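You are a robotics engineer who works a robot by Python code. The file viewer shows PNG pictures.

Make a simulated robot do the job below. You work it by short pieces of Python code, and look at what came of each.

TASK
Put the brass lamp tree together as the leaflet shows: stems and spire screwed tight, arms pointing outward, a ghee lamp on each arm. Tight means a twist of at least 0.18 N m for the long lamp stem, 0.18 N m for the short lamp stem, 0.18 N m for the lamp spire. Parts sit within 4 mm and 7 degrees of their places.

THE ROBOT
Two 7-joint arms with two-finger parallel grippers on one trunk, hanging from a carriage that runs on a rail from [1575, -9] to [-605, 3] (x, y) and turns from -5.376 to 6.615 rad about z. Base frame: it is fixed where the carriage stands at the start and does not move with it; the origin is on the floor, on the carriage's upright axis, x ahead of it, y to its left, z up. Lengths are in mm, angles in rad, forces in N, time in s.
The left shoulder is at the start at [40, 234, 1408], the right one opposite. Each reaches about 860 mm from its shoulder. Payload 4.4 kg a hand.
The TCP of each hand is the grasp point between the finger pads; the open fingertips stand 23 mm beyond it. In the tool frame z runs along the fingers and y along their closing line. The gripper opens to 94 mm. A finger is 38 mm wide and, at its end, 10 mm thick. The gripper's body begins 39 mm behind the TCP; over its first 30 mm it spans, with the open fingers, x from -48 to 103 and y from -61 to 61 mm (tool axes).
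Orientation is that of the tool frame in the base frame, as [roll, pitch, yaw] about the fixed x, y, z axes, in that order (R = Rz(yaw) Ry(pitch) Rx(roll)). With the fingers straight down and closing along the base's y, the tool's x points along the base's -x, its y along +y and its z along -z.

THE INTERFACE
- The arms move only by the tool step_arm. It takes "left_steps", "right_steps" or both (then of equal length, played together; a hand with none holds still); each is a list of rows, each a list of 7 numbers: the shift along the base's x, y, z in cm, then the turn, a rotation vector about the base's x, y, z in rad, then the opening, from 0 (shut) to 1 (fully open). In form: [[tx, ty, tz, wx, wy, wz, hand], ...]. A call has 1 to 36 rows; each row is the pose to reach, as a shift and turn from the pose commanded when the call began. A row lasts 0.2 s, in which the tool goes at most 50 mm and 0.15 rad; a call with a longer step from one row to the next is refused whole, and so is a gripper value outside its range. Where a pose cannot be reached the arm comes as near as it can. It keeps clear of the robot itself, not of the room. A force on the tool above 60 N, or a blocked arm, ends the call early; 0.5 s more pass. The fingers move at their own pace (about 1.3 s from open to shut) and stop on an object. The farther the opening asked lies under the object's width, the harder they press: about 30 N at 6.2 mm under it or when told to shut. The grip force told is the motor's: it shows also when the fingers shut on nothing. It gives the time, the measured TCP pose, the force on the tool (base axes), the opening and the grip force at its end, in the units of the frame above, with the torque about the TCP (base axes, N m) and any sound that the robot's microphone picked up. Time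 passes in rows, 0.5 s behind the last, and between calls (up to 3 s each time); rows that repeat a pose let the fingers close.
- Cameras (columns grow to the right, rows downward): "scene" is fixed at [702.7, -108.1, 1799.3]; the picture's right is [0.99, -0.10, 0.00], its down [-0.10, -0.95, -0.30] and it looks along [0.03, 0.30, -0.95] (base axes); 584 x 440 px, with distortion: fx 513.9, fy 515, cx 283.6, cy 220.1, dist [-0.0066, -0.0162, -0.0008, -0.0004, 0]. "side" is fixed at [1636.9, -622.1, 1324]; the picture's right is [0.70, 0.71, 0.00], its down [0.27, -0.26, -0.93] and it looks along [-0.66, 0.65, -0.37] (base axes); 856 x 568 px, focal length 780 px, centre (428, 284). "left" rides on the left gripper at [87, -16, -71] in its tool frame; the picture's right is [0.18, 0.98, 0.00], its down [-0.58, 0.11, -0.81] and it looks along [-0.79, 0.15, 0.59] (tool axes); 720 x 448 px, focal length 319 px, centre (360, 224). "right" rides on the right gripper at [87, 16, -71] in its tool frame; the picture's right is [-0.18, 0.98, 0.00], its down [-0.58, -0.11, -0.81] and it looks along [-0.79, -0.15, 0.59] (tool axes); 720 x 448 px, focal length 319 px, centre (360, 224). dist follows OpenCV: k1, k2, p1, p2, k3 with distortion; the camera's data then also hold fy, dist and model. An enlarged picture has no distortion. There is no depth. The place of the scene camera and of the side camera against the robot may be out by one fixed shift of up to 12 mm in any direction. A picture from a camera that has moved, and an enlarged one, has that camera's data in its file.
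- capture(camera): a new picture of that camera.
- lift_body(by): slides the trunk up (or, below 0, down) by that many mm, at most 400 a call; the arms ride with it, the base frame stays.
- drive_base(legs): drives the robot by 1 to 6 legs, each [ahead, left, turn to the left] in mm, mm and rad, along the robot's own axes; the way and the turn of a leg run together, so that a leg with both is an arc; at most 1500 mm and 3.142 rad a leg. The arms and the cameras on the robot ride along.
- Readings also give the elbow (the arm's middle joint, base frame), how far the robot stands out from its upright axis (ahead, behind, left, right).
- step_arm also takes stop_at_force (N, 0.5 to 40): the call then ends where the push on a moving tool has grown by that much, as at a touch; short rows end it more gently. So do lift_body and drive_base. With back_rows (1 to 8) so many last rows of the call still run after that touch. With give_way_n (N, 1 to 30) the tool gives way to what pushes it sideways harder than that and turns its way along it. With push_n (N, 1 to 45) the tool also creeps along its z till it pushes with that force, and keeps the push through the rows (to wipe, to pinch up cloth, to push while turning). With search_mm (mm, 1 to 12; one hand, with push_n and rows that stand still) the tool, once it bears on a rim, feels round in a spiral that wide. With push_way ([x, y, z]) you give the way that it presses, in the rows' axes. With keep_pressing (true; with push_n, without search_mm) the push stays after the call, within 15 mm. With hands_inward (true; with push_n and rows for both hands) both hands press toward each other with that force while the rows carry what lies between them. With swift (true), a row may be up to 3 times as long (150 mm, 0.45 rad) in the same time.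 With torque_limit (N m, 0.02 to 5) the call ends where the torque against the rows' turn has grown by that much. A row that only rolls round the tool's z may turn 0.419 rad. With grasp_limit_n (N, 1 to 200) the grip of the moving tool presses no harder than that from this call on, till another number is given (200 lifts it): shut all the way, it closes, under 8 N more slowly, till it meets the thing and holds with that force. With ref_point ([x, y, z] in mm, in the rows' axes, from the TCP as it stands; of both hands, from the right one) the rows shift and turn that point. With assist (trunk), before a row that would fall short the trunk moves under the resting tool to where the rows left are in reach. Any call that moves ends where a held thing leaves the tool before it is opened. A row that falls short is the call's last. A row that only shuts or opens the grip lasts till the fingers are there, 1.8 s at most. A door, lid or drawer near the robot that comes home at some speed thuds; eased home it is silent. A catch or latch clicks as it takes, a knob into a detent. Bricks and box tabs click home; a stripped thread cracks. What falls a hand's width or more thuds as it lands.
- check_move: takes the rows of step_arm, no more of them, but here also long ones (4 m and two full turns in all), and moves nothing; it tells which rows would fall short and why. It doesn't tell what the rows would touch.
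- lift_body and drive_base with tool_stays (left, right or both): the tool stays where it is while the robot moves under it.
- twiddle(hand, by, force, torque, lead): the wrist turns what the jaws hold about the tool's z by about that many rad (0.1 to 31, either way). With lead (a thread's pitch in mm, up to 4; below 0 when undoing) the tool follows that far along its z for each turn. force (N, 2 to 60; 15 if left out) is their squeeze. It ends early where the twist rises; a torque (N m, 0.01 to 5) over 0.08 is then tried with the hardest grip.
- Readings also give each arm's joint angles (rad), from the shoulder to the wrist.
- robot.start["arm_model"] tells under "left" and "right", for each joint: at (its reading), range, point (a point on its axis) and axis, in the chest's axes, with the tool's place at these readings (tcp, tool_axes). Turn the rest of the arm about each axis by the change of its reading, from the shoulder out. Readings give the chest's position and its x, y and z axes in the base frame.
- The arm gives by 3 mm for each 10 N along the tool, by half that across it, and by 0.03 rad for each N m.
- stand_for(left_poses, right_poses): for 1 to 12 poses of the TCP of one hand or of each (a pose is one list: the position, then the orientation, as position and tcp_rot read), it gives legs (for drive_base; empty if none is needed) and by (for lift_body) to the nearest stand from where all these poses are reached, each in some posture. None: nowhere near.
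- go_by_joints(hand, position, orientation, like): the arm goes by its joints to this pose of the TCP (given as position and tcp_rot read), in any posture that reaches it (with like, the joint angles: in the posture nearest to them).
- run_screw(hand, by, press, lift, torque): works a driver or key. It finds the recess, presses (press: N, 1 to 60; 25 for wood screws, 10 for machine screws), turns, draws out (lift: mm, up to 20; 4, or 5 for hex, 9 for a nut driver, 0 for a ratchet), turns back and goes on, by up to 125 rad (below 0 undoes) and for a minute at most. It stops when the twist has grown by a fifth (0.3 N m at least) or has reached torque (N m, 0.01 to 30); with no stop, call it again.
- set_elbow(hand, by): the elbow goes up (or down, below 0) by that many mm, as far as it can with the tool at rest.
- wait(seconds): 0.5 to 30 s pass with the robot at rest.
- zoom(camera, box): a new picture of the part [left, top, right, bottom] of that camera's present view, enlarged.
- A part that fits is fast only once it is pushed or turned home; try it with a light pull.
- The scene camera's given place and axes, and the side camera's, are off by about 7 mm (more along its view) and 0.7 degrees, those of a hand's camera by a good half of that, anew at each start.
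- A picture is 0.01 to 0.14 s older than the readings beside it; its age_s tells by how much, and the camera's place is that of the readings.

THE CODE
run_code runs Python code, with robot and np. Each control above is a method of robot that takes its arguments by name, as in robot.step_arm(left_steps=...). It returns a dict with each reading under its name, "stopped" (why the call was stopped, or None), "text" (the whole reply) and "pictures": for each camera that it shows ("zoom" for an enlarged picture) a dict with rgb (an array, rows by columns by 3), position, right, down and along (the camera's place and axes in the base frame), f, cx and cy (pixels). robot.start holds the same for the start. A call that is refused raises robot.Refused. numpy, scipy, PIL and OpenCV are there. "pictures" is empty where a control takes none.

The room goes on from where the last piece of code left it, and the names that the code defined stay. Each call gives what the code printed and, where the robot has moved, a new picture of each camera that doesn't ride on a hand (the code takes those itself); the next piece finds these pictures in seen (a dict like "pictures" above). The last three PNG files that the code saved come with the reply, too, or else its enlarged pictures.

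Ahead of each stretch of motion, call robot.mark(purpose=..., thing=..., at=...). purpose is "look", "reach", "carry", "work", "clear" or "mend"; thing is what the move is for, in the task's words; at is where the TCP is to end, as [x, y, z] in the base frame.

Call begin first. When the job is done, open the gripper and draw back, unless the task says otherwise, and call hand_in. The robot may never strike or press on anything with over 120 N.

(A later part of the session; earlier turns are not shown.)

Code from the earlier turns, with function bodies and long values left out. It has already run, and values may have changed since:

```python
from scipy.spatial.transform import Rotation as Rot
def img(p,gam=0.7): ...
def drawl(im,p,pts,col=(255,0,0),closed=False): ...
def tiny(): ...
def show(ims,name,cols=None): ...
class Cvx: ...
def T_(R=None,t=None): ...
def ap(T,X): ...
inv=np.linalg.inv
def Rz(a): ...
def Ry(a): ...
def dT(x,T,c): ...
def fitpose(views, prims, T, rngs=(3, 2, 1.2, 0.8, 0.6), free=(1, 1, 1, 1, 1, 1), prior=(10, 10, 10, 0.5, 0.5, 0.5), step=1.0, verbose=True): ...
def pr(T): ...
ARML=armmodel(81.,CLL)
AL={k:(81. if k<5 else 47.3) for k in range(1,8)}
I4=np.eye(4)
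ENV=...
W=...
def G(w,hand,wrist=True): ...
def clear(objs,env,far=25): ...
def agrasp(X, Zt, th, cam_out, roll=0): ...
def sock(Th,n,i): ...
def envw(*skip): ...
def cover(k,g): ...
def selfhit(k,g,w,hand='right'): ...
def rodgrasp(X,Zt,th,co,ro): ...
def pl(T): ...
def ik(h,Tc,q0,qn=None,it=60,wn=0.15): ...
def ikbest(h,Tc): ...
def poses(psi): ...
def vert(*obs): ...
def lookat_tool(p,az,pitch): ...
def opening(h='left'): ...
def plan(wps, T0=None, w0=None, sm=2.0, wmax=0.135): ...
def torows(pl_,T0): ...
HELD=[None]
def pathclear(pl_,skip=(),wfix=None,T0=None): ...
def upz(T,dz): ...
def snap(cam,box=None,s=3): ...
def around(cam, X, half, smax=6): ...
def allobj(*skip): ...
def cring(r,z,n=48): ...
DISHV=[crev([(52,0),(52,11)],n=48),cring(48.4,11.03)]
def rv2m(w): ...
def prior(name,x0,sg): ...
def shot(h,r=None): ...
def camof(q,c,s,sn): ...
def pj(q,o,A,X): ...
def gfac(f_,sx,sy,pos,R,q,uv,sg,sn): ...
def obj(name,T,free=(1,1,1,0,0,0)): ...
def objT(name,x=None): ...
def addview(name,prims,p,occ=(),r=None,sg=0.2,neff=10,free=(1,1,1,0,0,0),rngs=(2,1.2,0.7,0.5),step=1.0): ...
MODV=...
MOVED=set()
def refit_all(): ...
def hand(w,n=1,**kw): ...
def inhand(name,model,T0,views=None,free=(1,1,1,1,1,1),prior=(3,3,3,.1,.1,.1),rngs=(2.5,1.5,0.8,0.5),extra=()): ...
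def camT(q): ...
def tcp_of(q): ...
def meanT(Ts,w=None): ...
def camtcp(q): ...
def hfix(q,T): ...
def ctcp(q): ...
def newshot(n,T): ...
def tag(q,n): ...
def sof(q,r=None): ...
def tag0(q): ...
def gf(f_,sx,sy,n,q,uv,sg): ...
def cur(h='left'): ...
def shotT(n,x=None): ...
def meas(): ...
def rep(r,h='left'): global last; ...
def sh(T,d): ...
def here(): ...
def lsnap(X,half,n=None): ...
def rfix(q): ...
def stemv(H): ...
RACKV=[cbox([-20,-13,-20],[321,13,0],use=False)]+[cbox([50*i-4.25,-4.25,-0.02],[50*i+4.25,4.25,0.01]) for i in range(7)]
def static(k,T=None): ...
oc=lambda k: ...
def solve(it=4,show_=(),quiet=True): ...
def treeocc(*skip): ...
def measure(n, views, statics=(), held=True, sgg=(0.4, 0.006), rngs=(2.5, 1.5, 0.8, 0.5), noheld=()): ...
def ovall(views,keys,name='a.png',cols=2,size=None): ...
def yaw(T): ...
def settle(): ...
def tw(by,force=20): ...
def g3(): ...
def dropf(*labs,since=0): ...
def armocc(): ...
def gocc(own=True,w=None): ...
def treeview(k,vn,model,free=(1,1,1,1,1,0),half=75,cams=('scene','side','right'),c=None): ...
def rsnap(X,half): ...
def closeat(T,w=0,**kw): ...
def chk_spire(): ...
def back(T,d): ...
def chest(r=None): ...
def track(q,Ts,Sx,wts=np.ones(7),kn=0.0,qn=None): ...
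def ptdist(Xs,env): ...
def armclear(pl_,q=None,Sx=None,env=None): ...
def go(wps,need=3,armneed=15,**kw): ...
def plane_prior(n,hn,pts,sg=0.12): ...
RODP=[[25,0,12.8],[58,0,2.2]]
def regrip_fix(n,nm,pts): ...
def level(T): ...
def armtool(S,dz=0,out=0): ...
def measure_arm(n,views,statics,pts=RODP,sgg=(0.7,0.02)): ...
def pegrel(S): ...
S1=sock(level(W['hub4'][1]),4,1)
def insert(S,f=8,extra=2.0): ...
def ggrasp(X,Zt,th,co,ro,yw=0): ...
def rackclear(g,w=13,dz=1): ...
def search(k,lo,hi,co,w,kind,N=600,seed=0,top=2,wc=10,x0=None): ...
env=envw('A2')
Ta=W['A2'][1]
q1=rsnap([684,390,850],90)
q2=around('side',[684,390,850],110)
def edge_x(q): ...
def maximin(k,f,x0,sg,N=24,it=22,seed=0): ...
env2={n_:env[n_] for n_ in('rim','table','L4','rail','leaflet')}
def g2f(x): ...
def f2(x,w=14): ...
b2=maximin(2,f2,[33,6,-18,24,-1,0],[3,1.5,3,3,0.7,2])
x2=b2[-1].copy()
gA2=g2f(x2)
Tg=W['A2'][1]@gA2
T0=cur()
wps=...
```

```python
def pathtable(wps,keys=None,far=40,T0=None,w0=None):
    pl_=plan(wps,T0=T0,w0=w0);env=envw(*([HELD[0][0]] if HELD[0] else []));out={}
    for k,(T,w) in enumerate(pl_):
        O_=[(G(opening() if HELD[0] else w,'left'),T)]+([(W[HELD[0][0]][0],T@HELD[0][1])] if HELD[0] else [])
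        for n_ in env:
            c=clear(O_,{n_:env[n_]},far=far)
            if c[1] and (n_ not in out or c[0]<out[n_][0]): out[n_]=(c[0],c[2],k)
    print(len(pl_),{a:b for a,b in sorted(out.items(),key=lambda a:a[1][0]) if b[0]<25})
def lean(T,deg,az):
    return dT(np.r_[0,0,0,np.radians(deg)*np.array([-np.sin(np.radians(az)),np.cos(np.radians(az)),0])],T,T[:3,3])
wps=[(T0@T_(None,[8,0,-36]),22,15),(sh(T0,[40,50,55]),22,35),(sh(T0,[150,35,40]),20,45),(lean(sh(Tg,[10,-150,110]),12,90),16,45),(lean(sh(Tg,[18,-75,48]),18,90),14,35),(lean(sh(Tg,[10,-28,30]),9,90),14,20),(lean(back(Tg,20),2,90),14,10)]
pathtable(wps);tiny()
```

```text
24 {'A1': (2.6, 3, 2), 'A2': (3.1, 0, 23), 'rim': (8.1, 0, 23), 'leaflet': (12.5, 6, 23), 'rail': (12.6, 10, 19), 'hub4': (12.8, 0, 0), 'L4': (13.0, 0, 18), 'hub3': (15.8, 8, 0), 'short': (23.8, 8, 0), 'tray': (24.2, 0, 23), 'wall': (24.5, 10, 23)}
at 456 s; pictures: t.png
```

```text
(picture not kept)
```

```python
wps[0]=(back(T0,42),24,15)
robot.mark(purpose='reach',thing='long lamp arm',at=list(Tg[:3,3]))
r=go(wps,need=2.5);settle()
n=here();c=ap(W['A2'][1],[40,0,10]);p=lsnap(c,62,n);g2=around('side',c+[0,0,40],90);g4=rsnap(c,70)
measure(n,[p],[('A2','A2_',ARML)],held=False)
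ovall([p,g2],['A2'])
vs=treeview('A1','A1T',ARML,free=(1,1,1,1,1,1),half=60,c=ap(W['A1'][1],[30,0,10]));solve(3,('oA1T',));W['A1']=(ARML,objT('A1T'));print(pr(inv(S1)@W['A1'][1]));ovall(vs,['A1','hub4'],'b.png',3)
```

```text
arm (58, 'spire', 15) (0.32, 'j6', 14) [ 0.27  0.57 -0.89  1.37  0.31 -1.36 -2.41] [ 622.  158. 1102.]
rows 24 clear grip (3.1, 'A2', 0, 23) held (99,)
t 461.6 stop: None | pos [728.2 407.2 796.8] F [-0.2 -0.1 -0.1] M [-0.02  0.01  0.06] w 13.5 gf 0.2 q [ 0.28  0.58 -0.91  1.36  0.32 -1.35 -2.39] elb [ 619.  160. 1101.]
   off [ 0.55  1.64 -0.11] [0.34 0.09 0.06]
t 462.6 stop: None | pos [727.1 407.7 797.9] F [-0.5  0.4  0. ] M [-0.02  0.01  0.04] w 13.5 gf 0.0 q [ 0.28  0.58 -0.91  1.37  0.32 -1.35 -2.39] elb [ 619.  160. 1101.]
bad []
left [-1.51  4.71 -4.45] [-0.08 -0.33  0.02] sd [0.11 0.15 0.13] [0.03 0.03 0.03]
oA2_ ([719.43, 375.46, 757.03], [0.37, 13.12, 98.15]) [0.21 0.24 0.31]
l19 [0.13 0.5  0.05] [0.23 0.32 0.39]
tcp ([727.47, 407.06, 798.04], [-159.94, -2.49, 88.79])
bad [('A1Tright', 5.8)]
left [-1.51  4.71 -4.45] [-0.08 -0.33  0.02] sd [0.11 0.15 0.13] [0.03 0.03 0.03]
oA1T ([437.3, 189.53, 909.99], [-0.21, 1.25, 133.27]) [0.28 0.24 0.38]
([-0.12, -0.13, 0.63], [-0.21, 1.25, 0.2])
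at 463 s; pictures: scene, side, a.png
```

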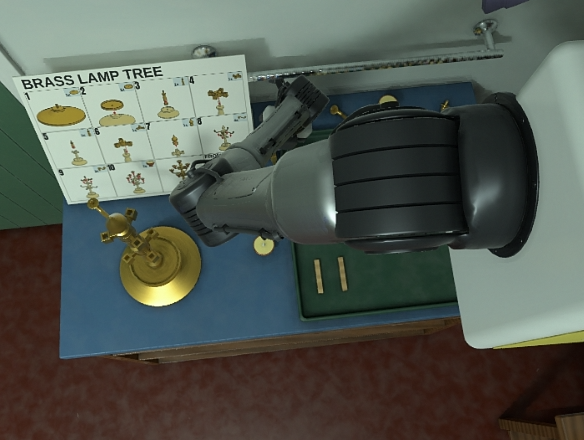

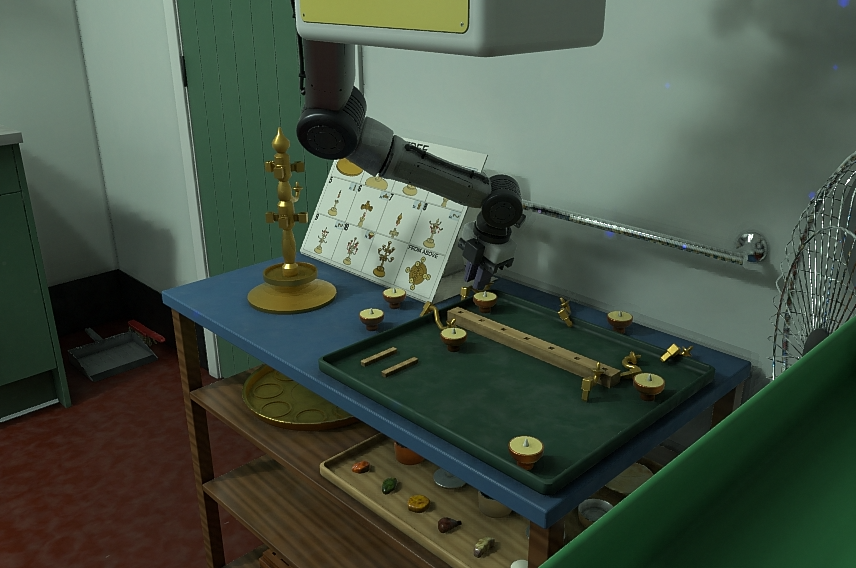

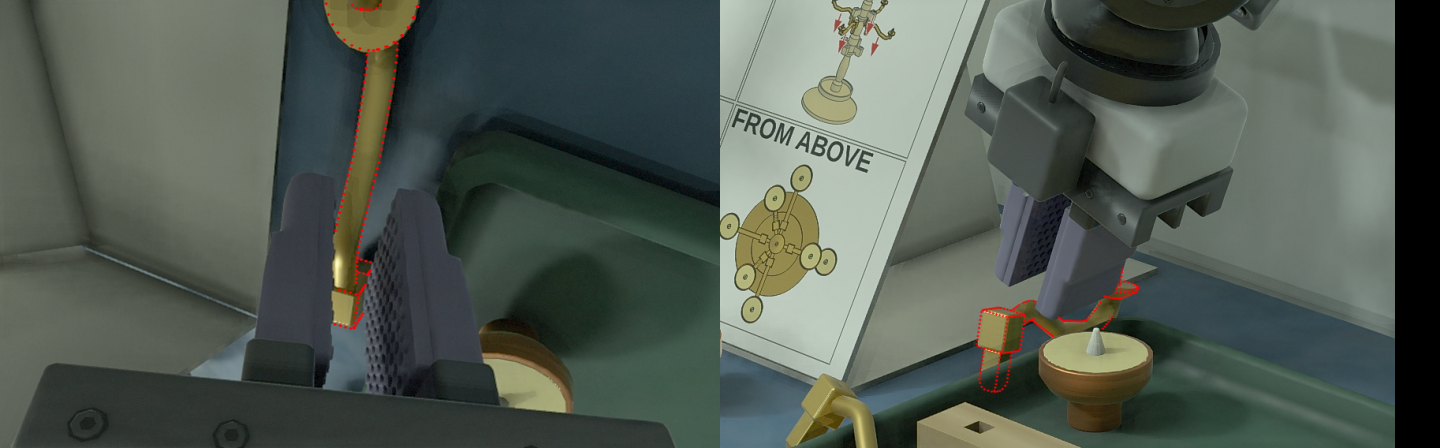

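```python
Tg=W['A2'][1]@gA2
r=go([(back(Tg,10),15,5),(Tg,15,3)],need=0.8,chk=False,sm=1,stop_at_force=4)
assert not r['stopped']
hand(0)
HELD[0]=('A2',inv(cur())@W['A2'][1]);MOVED.add('A2')
n=here();c=ap(W['A2'][1],[40,0,10]);p=lsnap(c,62,n);g2=around('side',c,55);g4=rsnap(c,55)
ovall([p,g2,g4],['A2'])
```

```text
arm (61, 'leaflet', 7) (0.61, 'j7', 0) [ 0.27  0.57 -0.91  1.3   0.29 -1.27 -2.39] [ 625.  158. 1101.]
rows 7 clear grip (1.6, 'rim', 0, 3) held (99,)
t 464.4 stop: None | pos [720.  406.8 779.3] F [ 0.1  0.4 -0.1] M [0.   0.03 0.02] w 14.8 gf 0.1 q [ 0.27  0.57 -0.91  1.31  0.29 -1.26 -2.38] elb [ 624.  159. 1100.]
   off [-1.09 -1.37 -0.11] [ 0.22 -0.06 -0.09]
t 465.2 stop: None | pos [720.  406.7 779.1] F [-0.9 -0.4  0.5] M [-0.02 -0.01  0.01] w 7.4 gf 30.2 q [ 0.27  0.57 -0.91  1.31  0.29 -1.26 -2.38] elb [ 624.  159. 1100.]
at 465 s; pictures: scene, side, a.png
```

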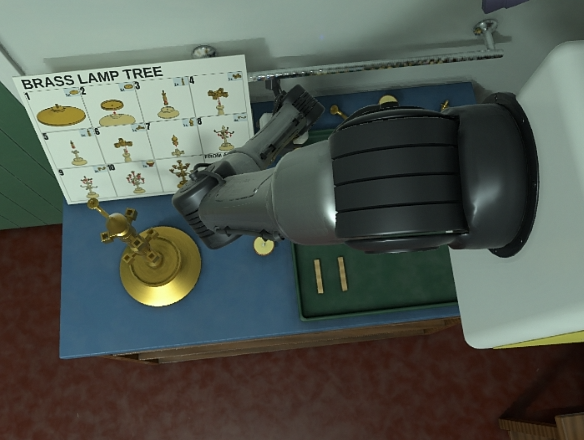

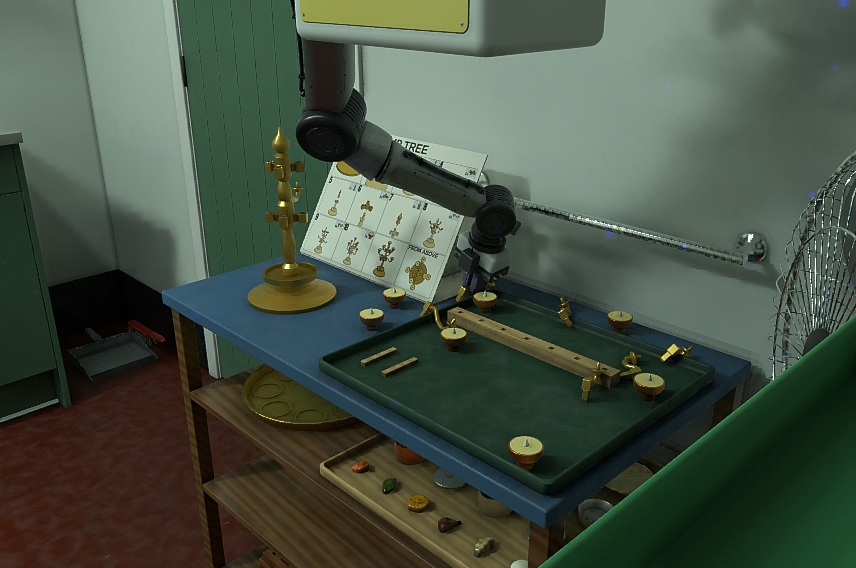

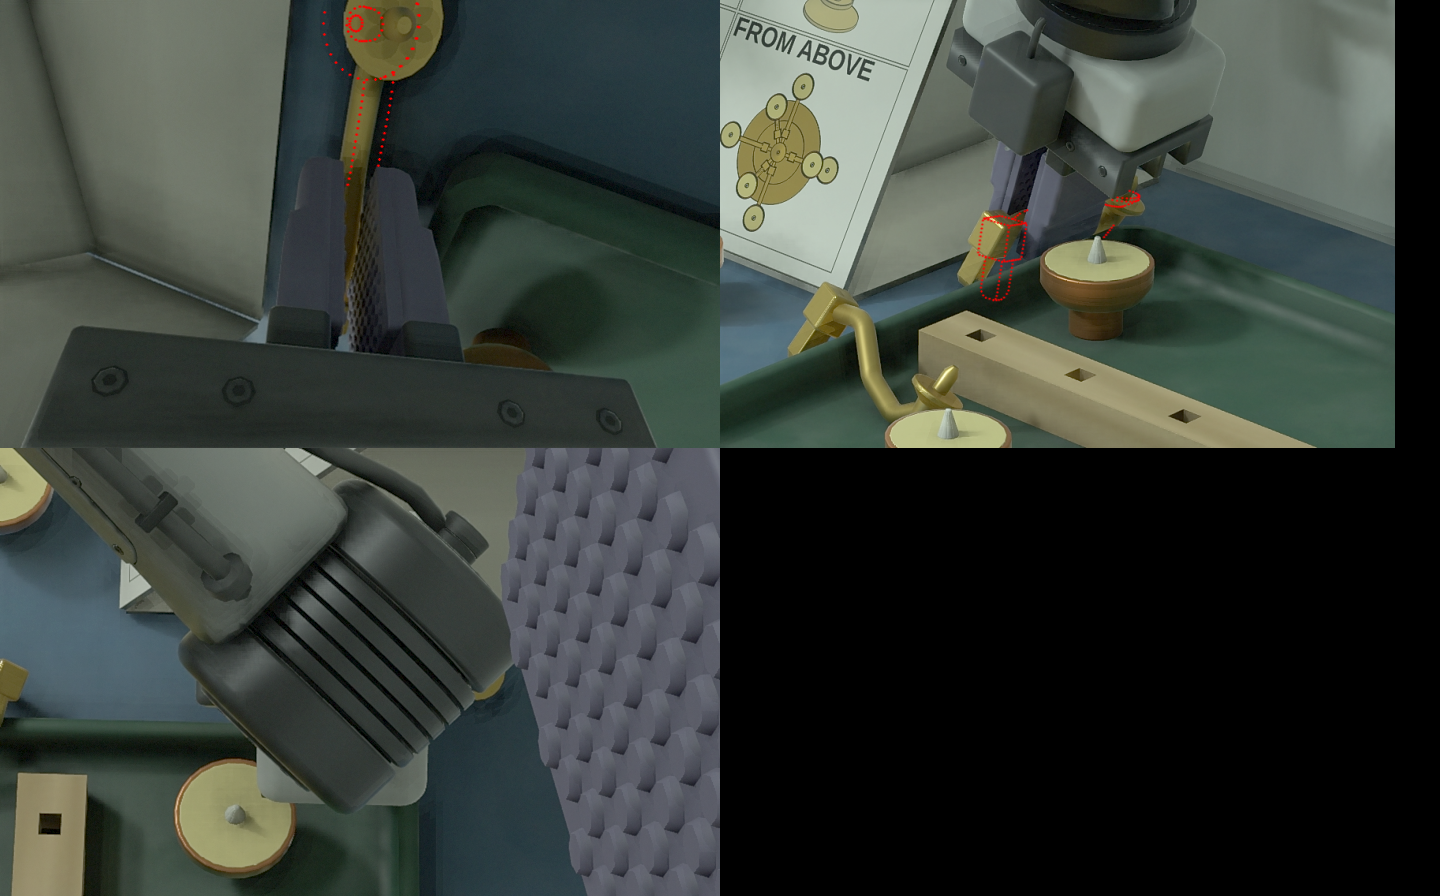

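```python
def aligned(g):
    # arm pose in the tool, turned and shifted onto the jaws' mid-plane
    y=g[:3,1];t=np.array([0,np.sign(y[1]),0]);ax=np.cross(y,t);R=Rot.from_rotvec(ax/max(np.linalg.norm(ax),1e-9)*np.arccos(np.clip(y@t,-1,1))).as_matrix()
    return R
def align_init(c_model):
    nm,g=HELD[0];c=ap(g,c_model);R=aligned(g);g2_=T_(R,c*[1,0,1]-R@c)@g;HELD[0]=(nm,g2_);W[nm]=(W[nm][0],cur()@g2_)
align_init([32,0,9])
T=fitpose([(p,gocc()),(g2,gocc(False)+treeocc('A2')+[ENV['rim']])],ARML,W['A2'][1],rngs=(4,3,2,1.5,1,0.6),prior=(3,3,3,.06,.06,.06));HELD[0]=('A2',inv(cur())@T);W['A2']=(ARML,T);print(pr(HELD[0][1]))
measure_arm(n,[p,g2],[],pts=[[20,0,14.2],[42,0,4.7]],sgg=(1.5,0.04));ovall([p,g2],['A2'])
```

```text
fit n [179, 266] med [0.2, 0.23] sd [0.09 0.09 0.09] [0.12 0.54 0.12]
([-32.76, -0.86, 19.83], [-178.89, -19.65, 0.55])
bad []
left [-1.52  4.72 -4.44] [-0.08 -0.33  0.03] sd [0.11 0.15 0.13] [0.03 0.03 0.03]
oA2l20 ([712.17, 375.5, 758.31], [22.08, 14.0, 95.26]) [0.41 0.38 0.35]
l20 [-0.27 -0.22 -0.01] [0.34 0.4  0.41]
tcp ([720.12, 406.42, 779.16], [-160.08, -4.45, 88.68])
in hand ([-32.62, -0.54, 19.73], [-178.43, -19.57, 0.19])
bad []
left [-1.49  4.72 -4.43] [-0.08 -0.33  0.02] sd [0.11 0.15 0.13] [0.03 0.03 0.03]
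in hand ([-32.69, -0.37, 19.84], [-178.8, -19.63, 0.23]) world ([712.23, 375.45, 758.31], [21.72, 14.07, 95.24])
at 465 s; pictures: a.png
```

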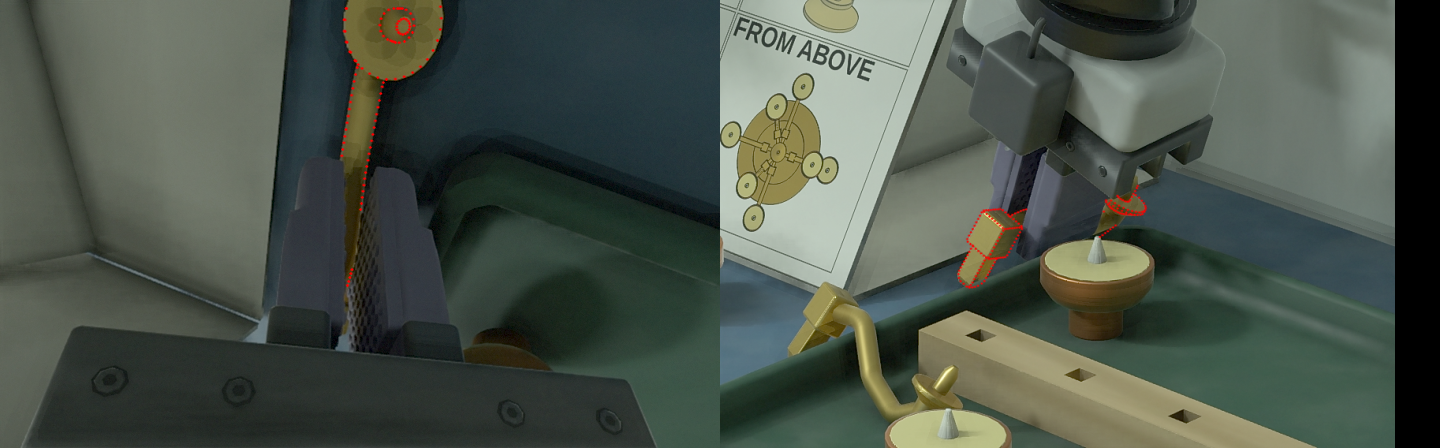

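```python
W['rack']=(ENV['rack'][0],I4) if 0 else None;W.pop('rack',None)
def hole(i,az): return objT('rack_')@T_(Rz(np.radians(az)),[50*(i-1),0,0])
H=hole(3,90);T0=cur();Th=armtool(H,21)
wps=[(back(T0,15),0,6),(lean(sh(T0,[10,-28,28]),4,90),0,15),(lean(sh(T0,[20,-72,54]),10,90),0,25),(meanT([sh(T0,[40,-85,80]),upz(Th,45)]),0,30),(upz(Th,22),0,30),(Th,0,8)]
pathtable(wps);print(armclear(plan(wps)));tiny()
```

```text
17 {'table': (1.7, 7, 0), 'rack': (3.7, 1, 16), 'rim': (5.2, 0, 1), 'leaflet': (5.5, 6, 0), 'rail': (5.7, 10, 5), 'tray': (9.6, 0, 0), 'L4': (12.3, 6, 0)}
((63, 'leaflet', 0), (0.48, 'j6', 7), array([ 0.04,  0.54, -0.94,  1.73,  0.06, -1.11, -2.08]), array([ 632.,   82., 1079.]))
at 465 s; pictures: t.png
```

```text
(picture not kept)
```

```python
wps=[(back(T0,14),0,6),(lean(sh(T0,[9,-32,24]),6,90),0,15),(lean(sh(T0,[17,-80,44]),12,90),0,22),(lean(sh(T0,[45,-100,72]),4,90),0,30),(upz(Th,36),0,35),(upz(Th,18),0,20),(Th,0,8)]
pathtable(wps)
robot.mark(purpose='carry',thing='long lamp arm (into the rack, to grip it anew)',at=list(armtool(H,1)[:3,3]))
r=go(wps,need=2);settle()
n=here();c=H[:3,3];p=lsnap([c,ap(H,[80,0,40])],45,n);g2=around('side',ap(H,[30,0,20]),55);g4=rsnap(ap(H,[30,0,20]),65)
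measure_arm(n,[p,g2,g4],[('rack','rack_',RACKV)],pts=[[20,0,14.2],[42,0,4.7]]);H=hole(3,90);pegrel(H);ovall([p,g2],['A2','rack'])
```

```text
18 {'table': (1.7, 7, 0), 'rack': (3.7, 1, 17), 'rim': (5.3, 0, 0), 'leaflet': (5.5, 6, 0), 'tray': (9.6, 0, 0), 'L4': (12.3, 6, 0), 'rail': (13.0, 10, 4), 'A3': (20.8, 1, 6)}
arm (63, 'leaflet', 0) (0.44, 'j6', 8) [ 0.04  0.54 -0.95  1.73  0.06 -1.11 -2.08] [ 631.   83. 1079.]
rows 18 clear grip (5.2, 'leaflet', 6, 0) held (3.7, 'rack', 1, 17)
t 469.3 stop: None | pos [881.1 323.4 815.7] F [ 0.5 -0.2 -0.5] M [-0.04  0.02  0.  ] w 7.4 gf 29.7 q [ 0.03  0.53 -0.93  1.73  0.05 -1.12 -2.09] elb [ 634.   81. 1077.]
   off [ 0.47 -1.16  0.36] [0.04 0.03 0.1 ]
t 470.3 stop: None | pos [880.2 324.1 815. ] F [ 0.8 -0.3 -0.6] M [ 0.04  0.01 -0.03] w 7.4 gf 30.3 q [ 0.03  0.53 -0.93  1.73  0.05 -1.12 -2.1 ] elb [ 634.   81. 1079.]
code20:86: RuntimeWarning: Mean of empty slice.
  c=ap(T,np.vstack([d[2] for d in D]).mean(0))
numpy/_core/_methods.py:136: RuntimeWarning: invalid value encountered in divide
  ret = um.true_divide(
numpy/linalg/_linalg.py:2431: RuntimeWarning: invalid value encountered in det
  r = _umath_linalg.det(a, signature=signature)
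no view rack right
bad []
left [-1.49  4.73 -4.4 ] [-0.08 -0.33  0.02] sd [0.1  0.14 0.13] [0.03 0.03 0.03]
oA2l21 ([880.88, 298.87, 787.1], [0.35, 0.02, 90.07]) [0.29 0.25 0.32]
orack_ ([779.98, 300.3, 765.44], [-0.0, 0.0, -0.39]) [0.13 0.17 0.18]
l21 [ 0.2  -0.59  0.07] [0.19 0.21 0.21]
tcp ([880.21, 322.86, 816.13], [178.68, -19.62, 90.29])
in hand ([-32.35, 0.1, 19.3], [-178.33, -19.63, -0.24])
bad []
left [-1.49  4.73 -4.41] [-0.08 -0.33  0.02] sd [0.1  0.14 0.13] [0.03 0.03 0.03]
in hand ([-32.31, -0.21, 19.46], [-178.97, -19.52, 0.11]) world ([880.62, 298.98, 786.95], [-0.17, -0.1, 89.75])
peg tip in socket frame [-0.61 -0.69  4.5 ] angles [-0.17, -0.1, 0.14]
at 470 s; pictures: scene, side, a.png
```

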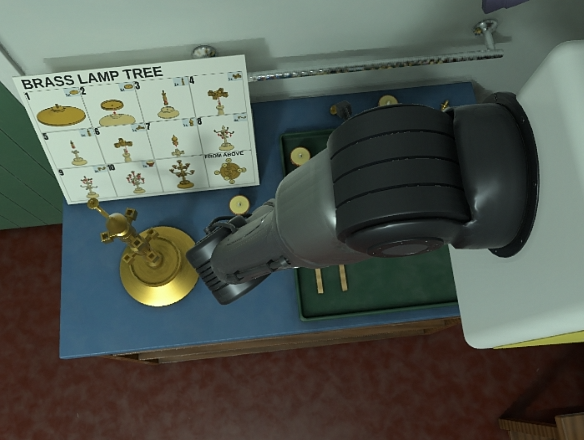

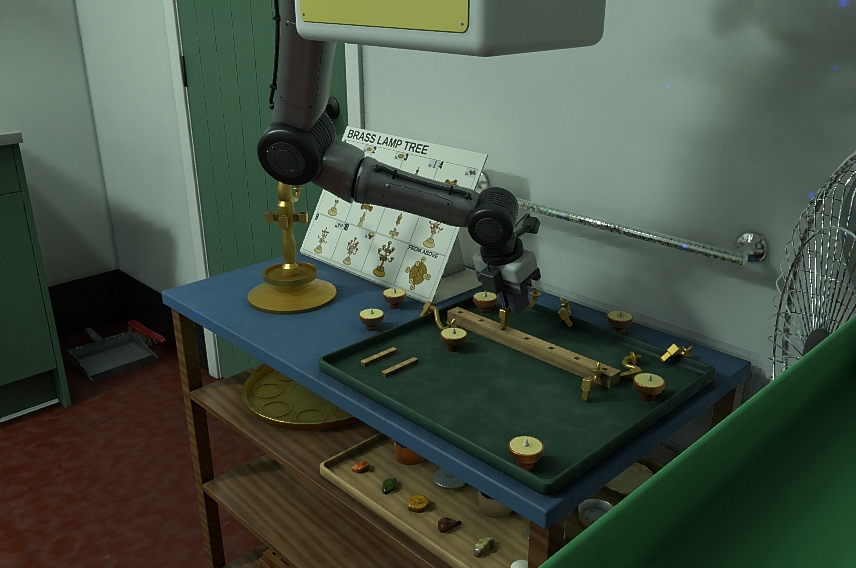

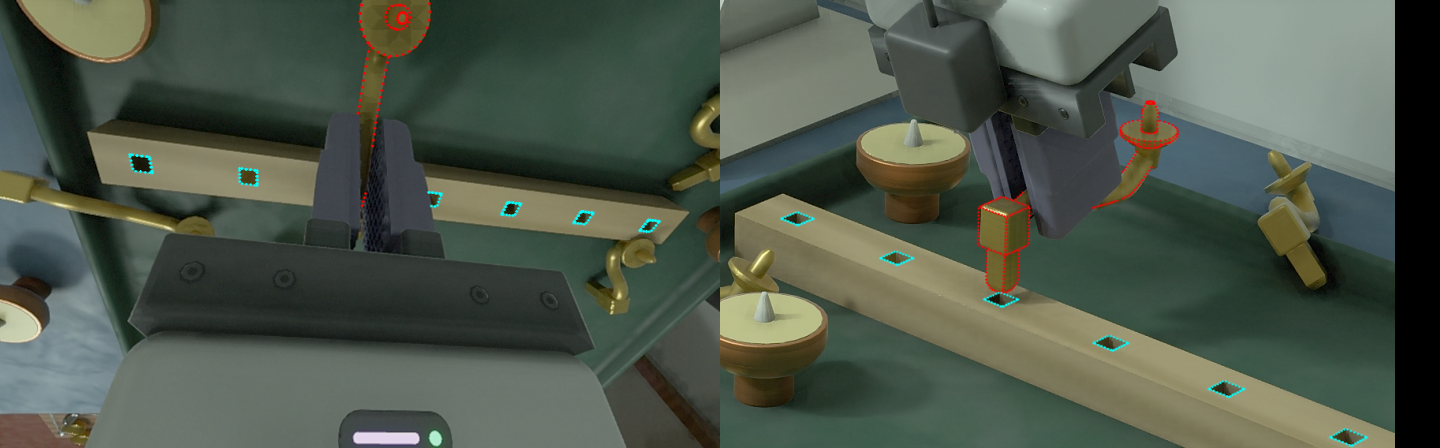

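```python
def rackin(H,dz=1.0):
    print('finger to rack',clear([(G(opening(),'left'),armtool(H,dz))],{k:ENV[k] for k in('rack','tray')}))
    r=go([(armtool(H,18.5),0,2.2),(armtool(H,12),0,2.2),(armtool(H,dz),0,3.5)],need=None,chk=False,sm=1,stop_at_force=6);pegrel(H);return r
r=rackin(H);assert (inv(H)@W['A2'][1])[2,3]<3
hand(20);HELD[0]=None;W['A2']=(ARML,H@T_(Ry(0.03),[0,0,0.9]))
gB=agrasp(43,-3.5,15,1);Tg=W['A2'][1]@gB
print(clear([(G(20,'left'),Tg),(G(8,'left'),upz(Tg,22))],{'rail':ENV['rail']}),selfhit(2,gB,8),[min(clear([(G(w,'left'),T_(None,[0,0,dz])@sock(W['hub4'][1],4,i)@gB)],envw('A1'))[0] for dz,w in((0,22),(24,8))) for i in range(4)])
robot.mark(purpose='reach',thing='long lamp arm',at=list(Tg[:3,3]))
r=go([(upz(meanT([cur(),Tg]),3),20,20),(Tg,20,20)],need=2)
hand(0)
HELD[0]=('A2',inv(cur())@W['A2'][1]);align_init([43,0,4])
n=here();c=ap(W['A2'][1],[40,0,10]);p=lsnap(c,62,n);g2=around('side',c,55)
measure_arm(n,[p,g2],[('rack','rack_',RACKV)],sgg=(1.5,0.03));pegrel(H);ovall([p,g2],['A2','rack'])
```

```text
finger to rack (1.6, 'rack', 3)
arm (98, 'hub3', 0) (0.79, 'j4', 0) [ 0.03  0.51 -0.93  1.65  0.04 -1.06 -2.1 ] [ 642.   80. 1074.]
rows 9 clear grip (99,) held (99,)
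t 472.4 stop: None | pos [879.4 323.7 794. ] F [ 0.7  0.5 -1. ] M [ 0.   -0.02 -0.01] w 7.4 gf 30.2 q [ 0.03  0.51 -0.94  1.65  0.04 -1.06 -2.09] elb [ 640.   83. 1072.]
   off [-0.49  0.04 -0.24] [ 0.15 -0.16  0.17]
peg tip in socket frame [  0.05   0.09 -16.09] angles [-0.05, -0.04, 0.05]
t 473.2 stop: None | pos [879.4 323.8 794. ] F [ 0.8 -0.2 -0.7] M [ 0.   -0.03  0.01] w 20.0 gf 0.1 q [ 0.04  0.51 -0.94  1.65  0.04 -1.06 -2.09] elb [ 640.   83. 1072.]
(14.2, 'rail', 12) 2.0 [8.1, 14.5, 8.6, 6.7]
arm (95, 'rail', 6) (0.56, 'j7', 6) [ 0.29  0.38 -0.92  1.3   0.69 -1.44 -2.44] [ 689.  170. 1077.]
rows 7 clear grip (1.4, 'rack', 3, 0) held (99,)
Traceback (most recent call last):
  File "code100", line 10, in <module>
    r=go([(upz(meanT([cur(),Tg]),3),20,20),(Tg,20,20)],need=2)
  File "code83", line 23, in go
    return _go(wps,need=need,**kw)
  File "code54", line 14, in go
    if need is not None and min(bg[0],bh[0])<need: raise RuntimeError('too close')
                                                   ^^^^^^^^^^^^^^^^^^^^^^^^^^^^^^^
RuntimeError: too close
at 473 s; pictures: scene, side
```

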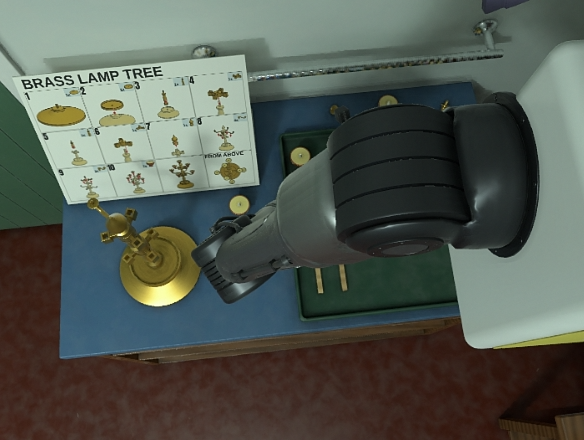

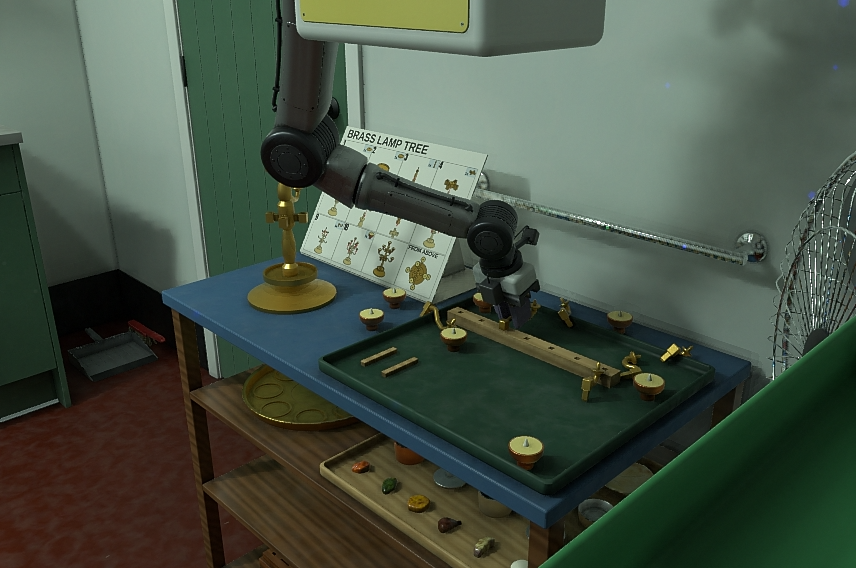

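```python
gB=agrasp(40.5,-3.5,17,1);Tg=W['A2'][1]@gB
print(clear([(G(20,'left'),Tg),(G(8,'left'),upz(Tg,22))],{'rail':ENV['rail']}),selfhit(2,gB,8),[min(clear([(G(w,'left'),T_(None,[0,0,dz])@sock(W['hub4'][1],4,i)@gB)],envw('A1'))[0] for dz,w in((0,22),(24,8))) for i in range(4)])
r=go([(upz(meanT([cur(),Tg]),3),20,20),(Tg,20,20)],need=1)
hand(0)
HELD[0]=('A2',inv(cur())@W['A2'][1]);align_init([43,0,4])
n=here();c=ap(W['A2'][1],[40,0,10]);p=lsnap(c,62,n);g2=around('side',c,55)
measure_arm(n,[p,g2],[('rack','rack_',RACKV)],sgg=(1.5,0.03));pegrel(H);ovall([p,g2],['A2','rack'])
```

```text
(11.0, 'rail', 12) 3.1 [8.0, 12.1, 8.5, 6.6]
arm (91, 'rail', 6) (0.55, 'j6', 6) [ 0.3   0.38 -0.92  1.28  0.72 -1.46 -2.45] [ 691.  172. 1077.]
rows 7 clear grip (1.4, 'rack', 3, 0) held (99,)
t 475.0 stop: None | pos [882.7 347.1 783.9] F [-0.6 -0.1  0.1] M [-0.02  0.01  0.03] w 20.0 gf 0.1 q [ 0.31  0.38 -0.94  1.28  0.72 -1.46 -2.44] elb [ 687.  174. 1078.]
   off [ 2.   -0.11  0.73] [ 0.09  0.15 -0.1 ]
t 476.0 stop: None | pos [882.4 347.3 783.9] F [-0.6  0.  -0.5] M [ 0.04 -0.01  0.  ] w 7.3 gf 29.8 q [ 0.31  0.38 -0.94  1.28  0.72 -1.46 -2.44] elb [ 687.  174. 1078.]
bad []
left [-1.48  4.71 -4.43] [-0.07 -0.32  0.02] sd [0.1  0.14 0.12] [0.03 0.03 0.03]
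oA2l22 ([880.07, 299.36, 766.44], [2.01, 1.38, 89.5]) [0.39 0.46 0.35]
orack_ ([780.01, 300.26, 765.47], [0.0, 0.0, -0.38]) [0.12 0.16 0.17]
l22 [-0.18  0.3  -0.11] [0.21 0.3  0.17]
tcp ([880.73, 347.65, 783.52], [-179.95, 18.7, 89.58])
in hand ([-40.27, -0.28, 31.67], [-178.02, 17.32, 0.07])
bad []
left [-1.48  4.71 -4.44] [-0.07 -0.32  0.02] sd [0.1  0.14 0.12] [0.03 0.03 0.03]
in hand ([-40.11, -0.4, 31.75], [-178.53, 17.42, 0.33]) world ([879.97, 299.51, 766.31], [1.42, 1.28, 89.25])
peg tip in socket frame [ -0.5    0.44 -16.12] angles [1.42, 1.28, -0.36]
at 476 s; pictures: scene, side, a.png
```

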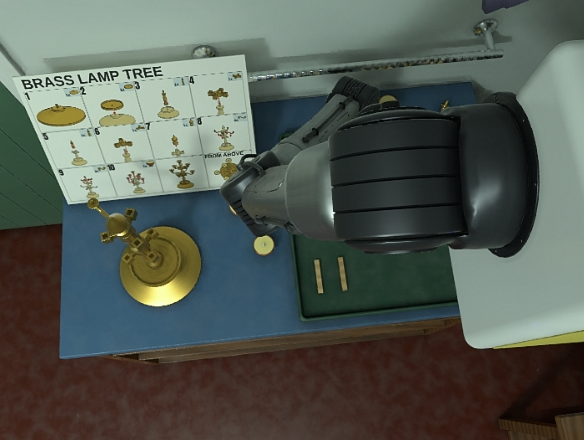

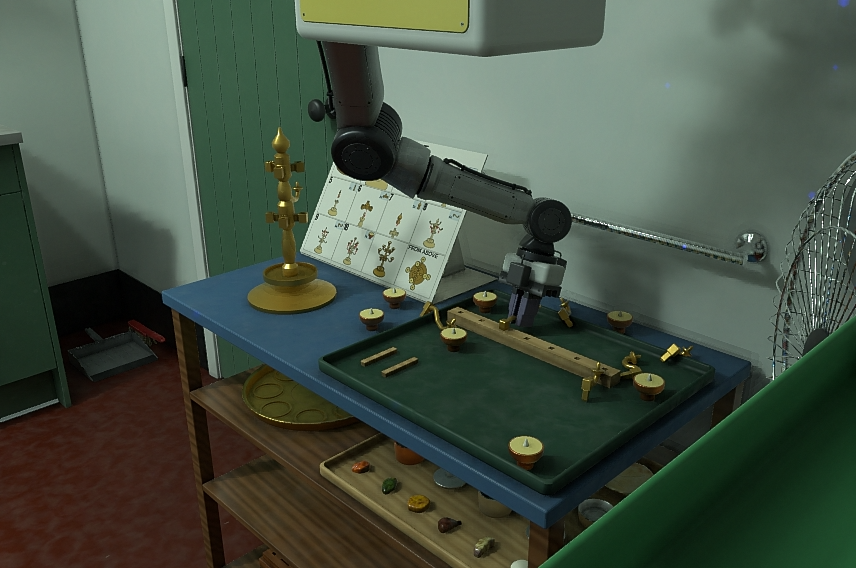

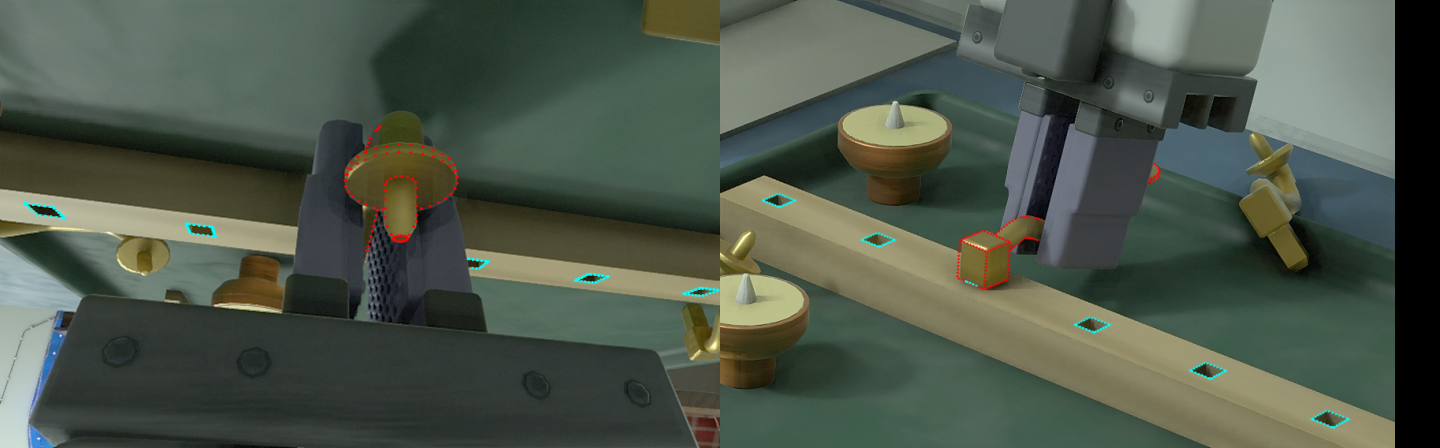

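```python
def sk(i,n=4): return sock(level(W['hub%d'%n][1]),n,i)
def carr(p_,az):
    # tool pose for the held arm upright, its block at p_, pointing to az
    return T_(Rz(np.radians(az)),p_)@inv(HELD[0][1])
def pullout(): 
    r=go([(upz(cur(),22),0,6)],need=None,chk=False,sm=1,stop_at_force=8);assert not r['stopped']
S2=sk(2)
robot.mark(purpose='carry',thing='long lamp arm',at=list(armtool(S2)[:3,3]))
pullout()
wps=[(carr([860,265,835],100),0,30),(carr([680,110,920],175),0,48),(carr([520,45,945],215),0,48),(armtool(S2,38,55),0,40),(armtool(S2,36,4),0,20),(armtool(S2,21),0,7)]
pathtable(wps)
r=go(wps,need=3);settle()
def tree_measure(S,nm,pts=RODP,extra=()):
    n=here();c=S[:3,3];p=lsnap([c,ap(S,[AL[int(nm[1])],0,40])],45,n);g2=around('side',ap(S,[20,0,20]),50);g4=rsnap(ap(S,[20,0,20]),55)
    hb='hub4' if c[2]<950 else 'hub3'
    measure_arm(n,[p,g2,g4],[(hb,hb+'V',MODV[hb])]+list(extra),pts=pts);ovall([g2,g4],[nm,hb]);return p,g2,g4
vs=tree_measure(S2,'A2',extra=[('dish','dishT',DISHV)]);S2=sk(2);pegrel(S2)
```

```text
arm (91, 'rail', 0) (0.5, 'j6', 5) [ 0.31  0.41 -0.93  1.37  0.74 -1.51 -2.41] [ 679.  173. 1081.]
rows 5 clear grip (99,) held (99,)
t 477.6 stop: None | pos [878.6 349.1 805.8] F [-0.1 -0.4 -1.2] M [0.01 0.02 0.  ] w 7.3 gf 29.6 q [ 0.3   0.41 -0.91  1.38  0.72 -1.52 -2.42] elb [ 679.  170. 1079.]
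   off [-1.13  1.07  0.84] [ 0.15  0.07 -0.13]
28 {'hub4': (4.0, 1, 27), 'hub3': (8.2, 8, 27), 'short': (10.1, 0, 27), 'rack': (10.9, 1, 0), 'A1': (18.6, 0, 27), 'long': (21.9, 1, 27), 'rail': (22.9, 12, 0)}
arm (74, 'spire', 4) (-0.04, 'j1', 14) [-0.76  0.5   0.89  1.61  1.17 -1.4  -1.57] [ 593. -152. 1168.]
rows 28 clear grip (8.2, 'hub3', 8, 27) held (4.0, 'hub4', 1, 27)
t 483.5 stop: None | pos [399.5 112.1 949.1] F [ 0.6  0.5 -1.1] M [ 0.01 -0.01 -0.01] w 7.3 gf 29.7 q [-0.75  0.49  0.9   1.61  1.16 -1.4  -1.57] elb [ 593. -151. 1167.]
   off [-1.76 -0.57  0.44] [0.06 0.26 0.02]
t 484.5 stop: None | pos [399.3 112.  949.4] F [ 0.2  0.3 -0.4] M [-0.04  0.02  0.03] w 7.3 gf 30.4 q [-0.75  0.49  0.9   1.61  1.16 -1.4  -1.57] elb [ 593. -151. 1167.]
no view dish side
no view dish right
bad [('hub4Vleft', 3.9), ('hub4Vright', 3.2)]
left [-1.49  4.67 -4.44] [-0.06 -0.33  0.01] sd [0.1  0.14 0.12] [0.03 0.03 0.03]
oA2l23 ([433.15, 145.68, 929.99], [-0.39, -0.13, -136.49]) [0.26 0.19 0.27]
ohub4V ([458.27, 166.9, 891.41], [0.24, -0.1, 43.08]) [0.15 0.15 0.18]
odishT ([457.32, 166.05, 782.49], [-0.0, -0.0, -0.0]) [0.14 0.15 0.18]
l23 [-0.62  0.28 -0.76] [0.23 0.23 0.21]
tcp ([399.08, 112.72, 948.31], [178.33, 17.32, -137.1])
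in hand ([-39.79, 0.04, 31.61], [-178.83, 17.45, -0.11])
bad []
left [-1.51  4.68 -4.44] [-0.06 -0.33  0.01] sd [0.1  0.14 0.12] [0.03 0.03 0.03]
in hand ([-39.85, -0.14, 31.55], [-179.07, 17.39, 0.08]) world ([433.28, 145.61, 930.07], [-0.68, -0.07, -136.68])
peg tip in socket frame [ 1.8  -1.74  3.66] angles [-0.68, -0.07, 0.24]
at 485 s; pictures: scene, side, a.png
```

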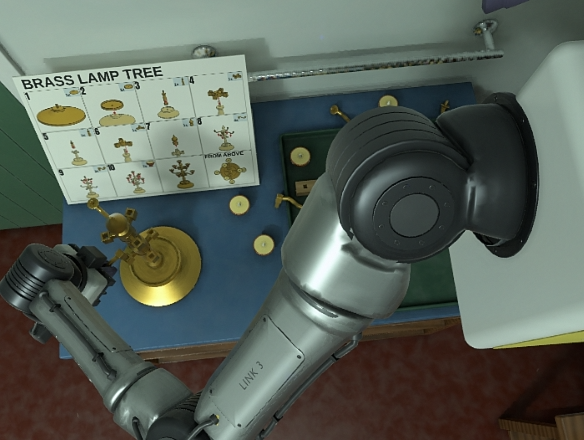

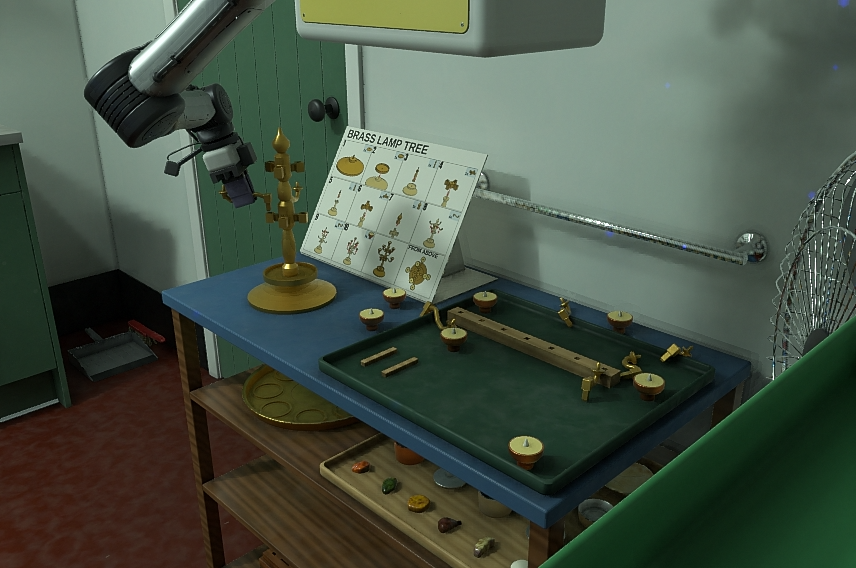

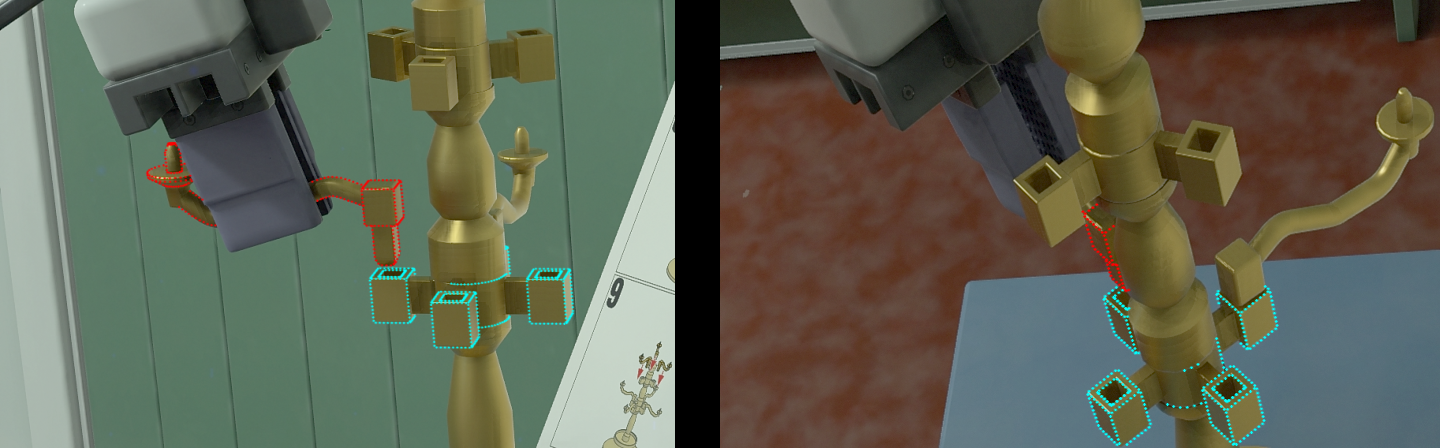

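```python
robot.mark(purpose='carry',thing='long arm into the four-socket hub',at=[float(x) for x in armtool(S2,0)[:3,3]])
pegrel(S2)
r=insert(S2)
```

```text
peg tip in socket frame [ 1.8  -1.74  3.66] angles [-0.68, -0.07, 0.24]
arm (98, 'spire', 13) (0.4, 'j1', 0) [-0.72  0.49  0.86  1.54  1.15 -1.37 -1.6 ] [ 595. -143. 1159.]
rows 13 clear grip (99,) held (99,)
t 487.3 stop: None | pos [401.7 113.6 927.3] F [-1.9 -0.8  4.4] M [ 0.16 -0.14  0.06] w 7.3 gf 29.7 q [-0.73  0.49  0.87  1.55  1.16 -1.38 -1.6 ] elb [ 595. -146. 1156.]
   off [0.71 0.5  2.98] [ 0.33 -0.34  0.06]
peg tip in socket frame [ -0.35   0.02 -17.99] angles [-0.0, 0.14, 0.02]
at 487 s; pictures: scene, side
```

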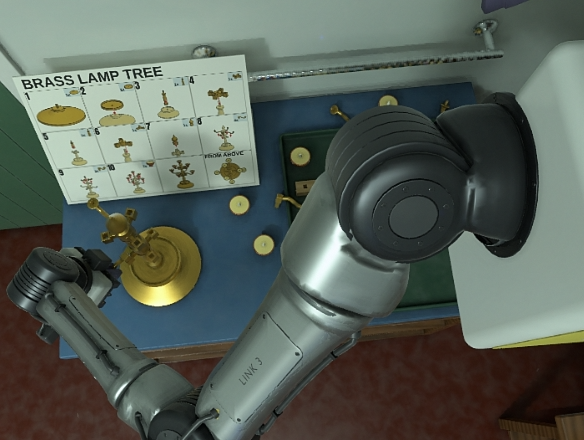

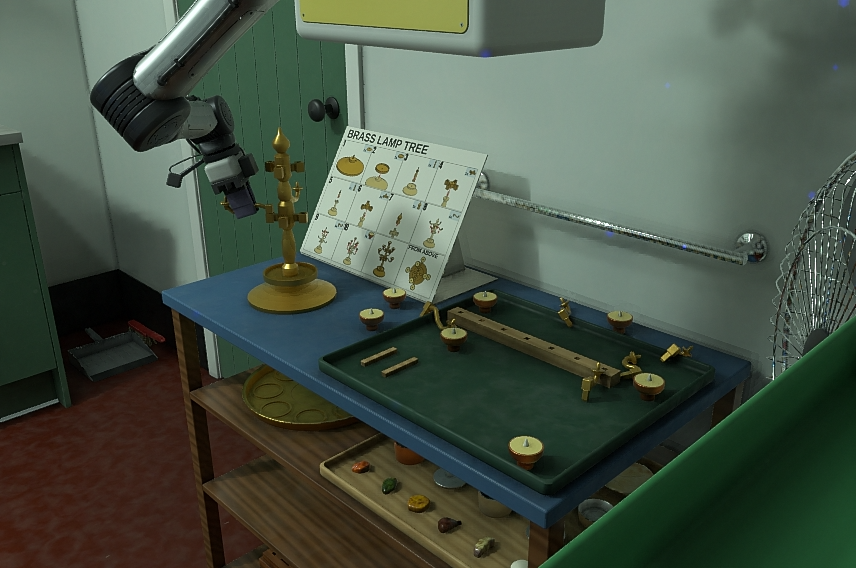

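```python
g2=around('side',ap(S2,[30,0,10]),50);g4=rsnap(ap(S2,[30,0,10]),55);p=around('left',[ap(S2,[0,0,0])],35)
from PIL import Image
for i,q in enumerate([g2,g4,p]): Image.fromarray(q['rgb']).save('v%d.png'%i)
```

```text
at 487 s; pictures: v0.png, v1.png, v2.png
```

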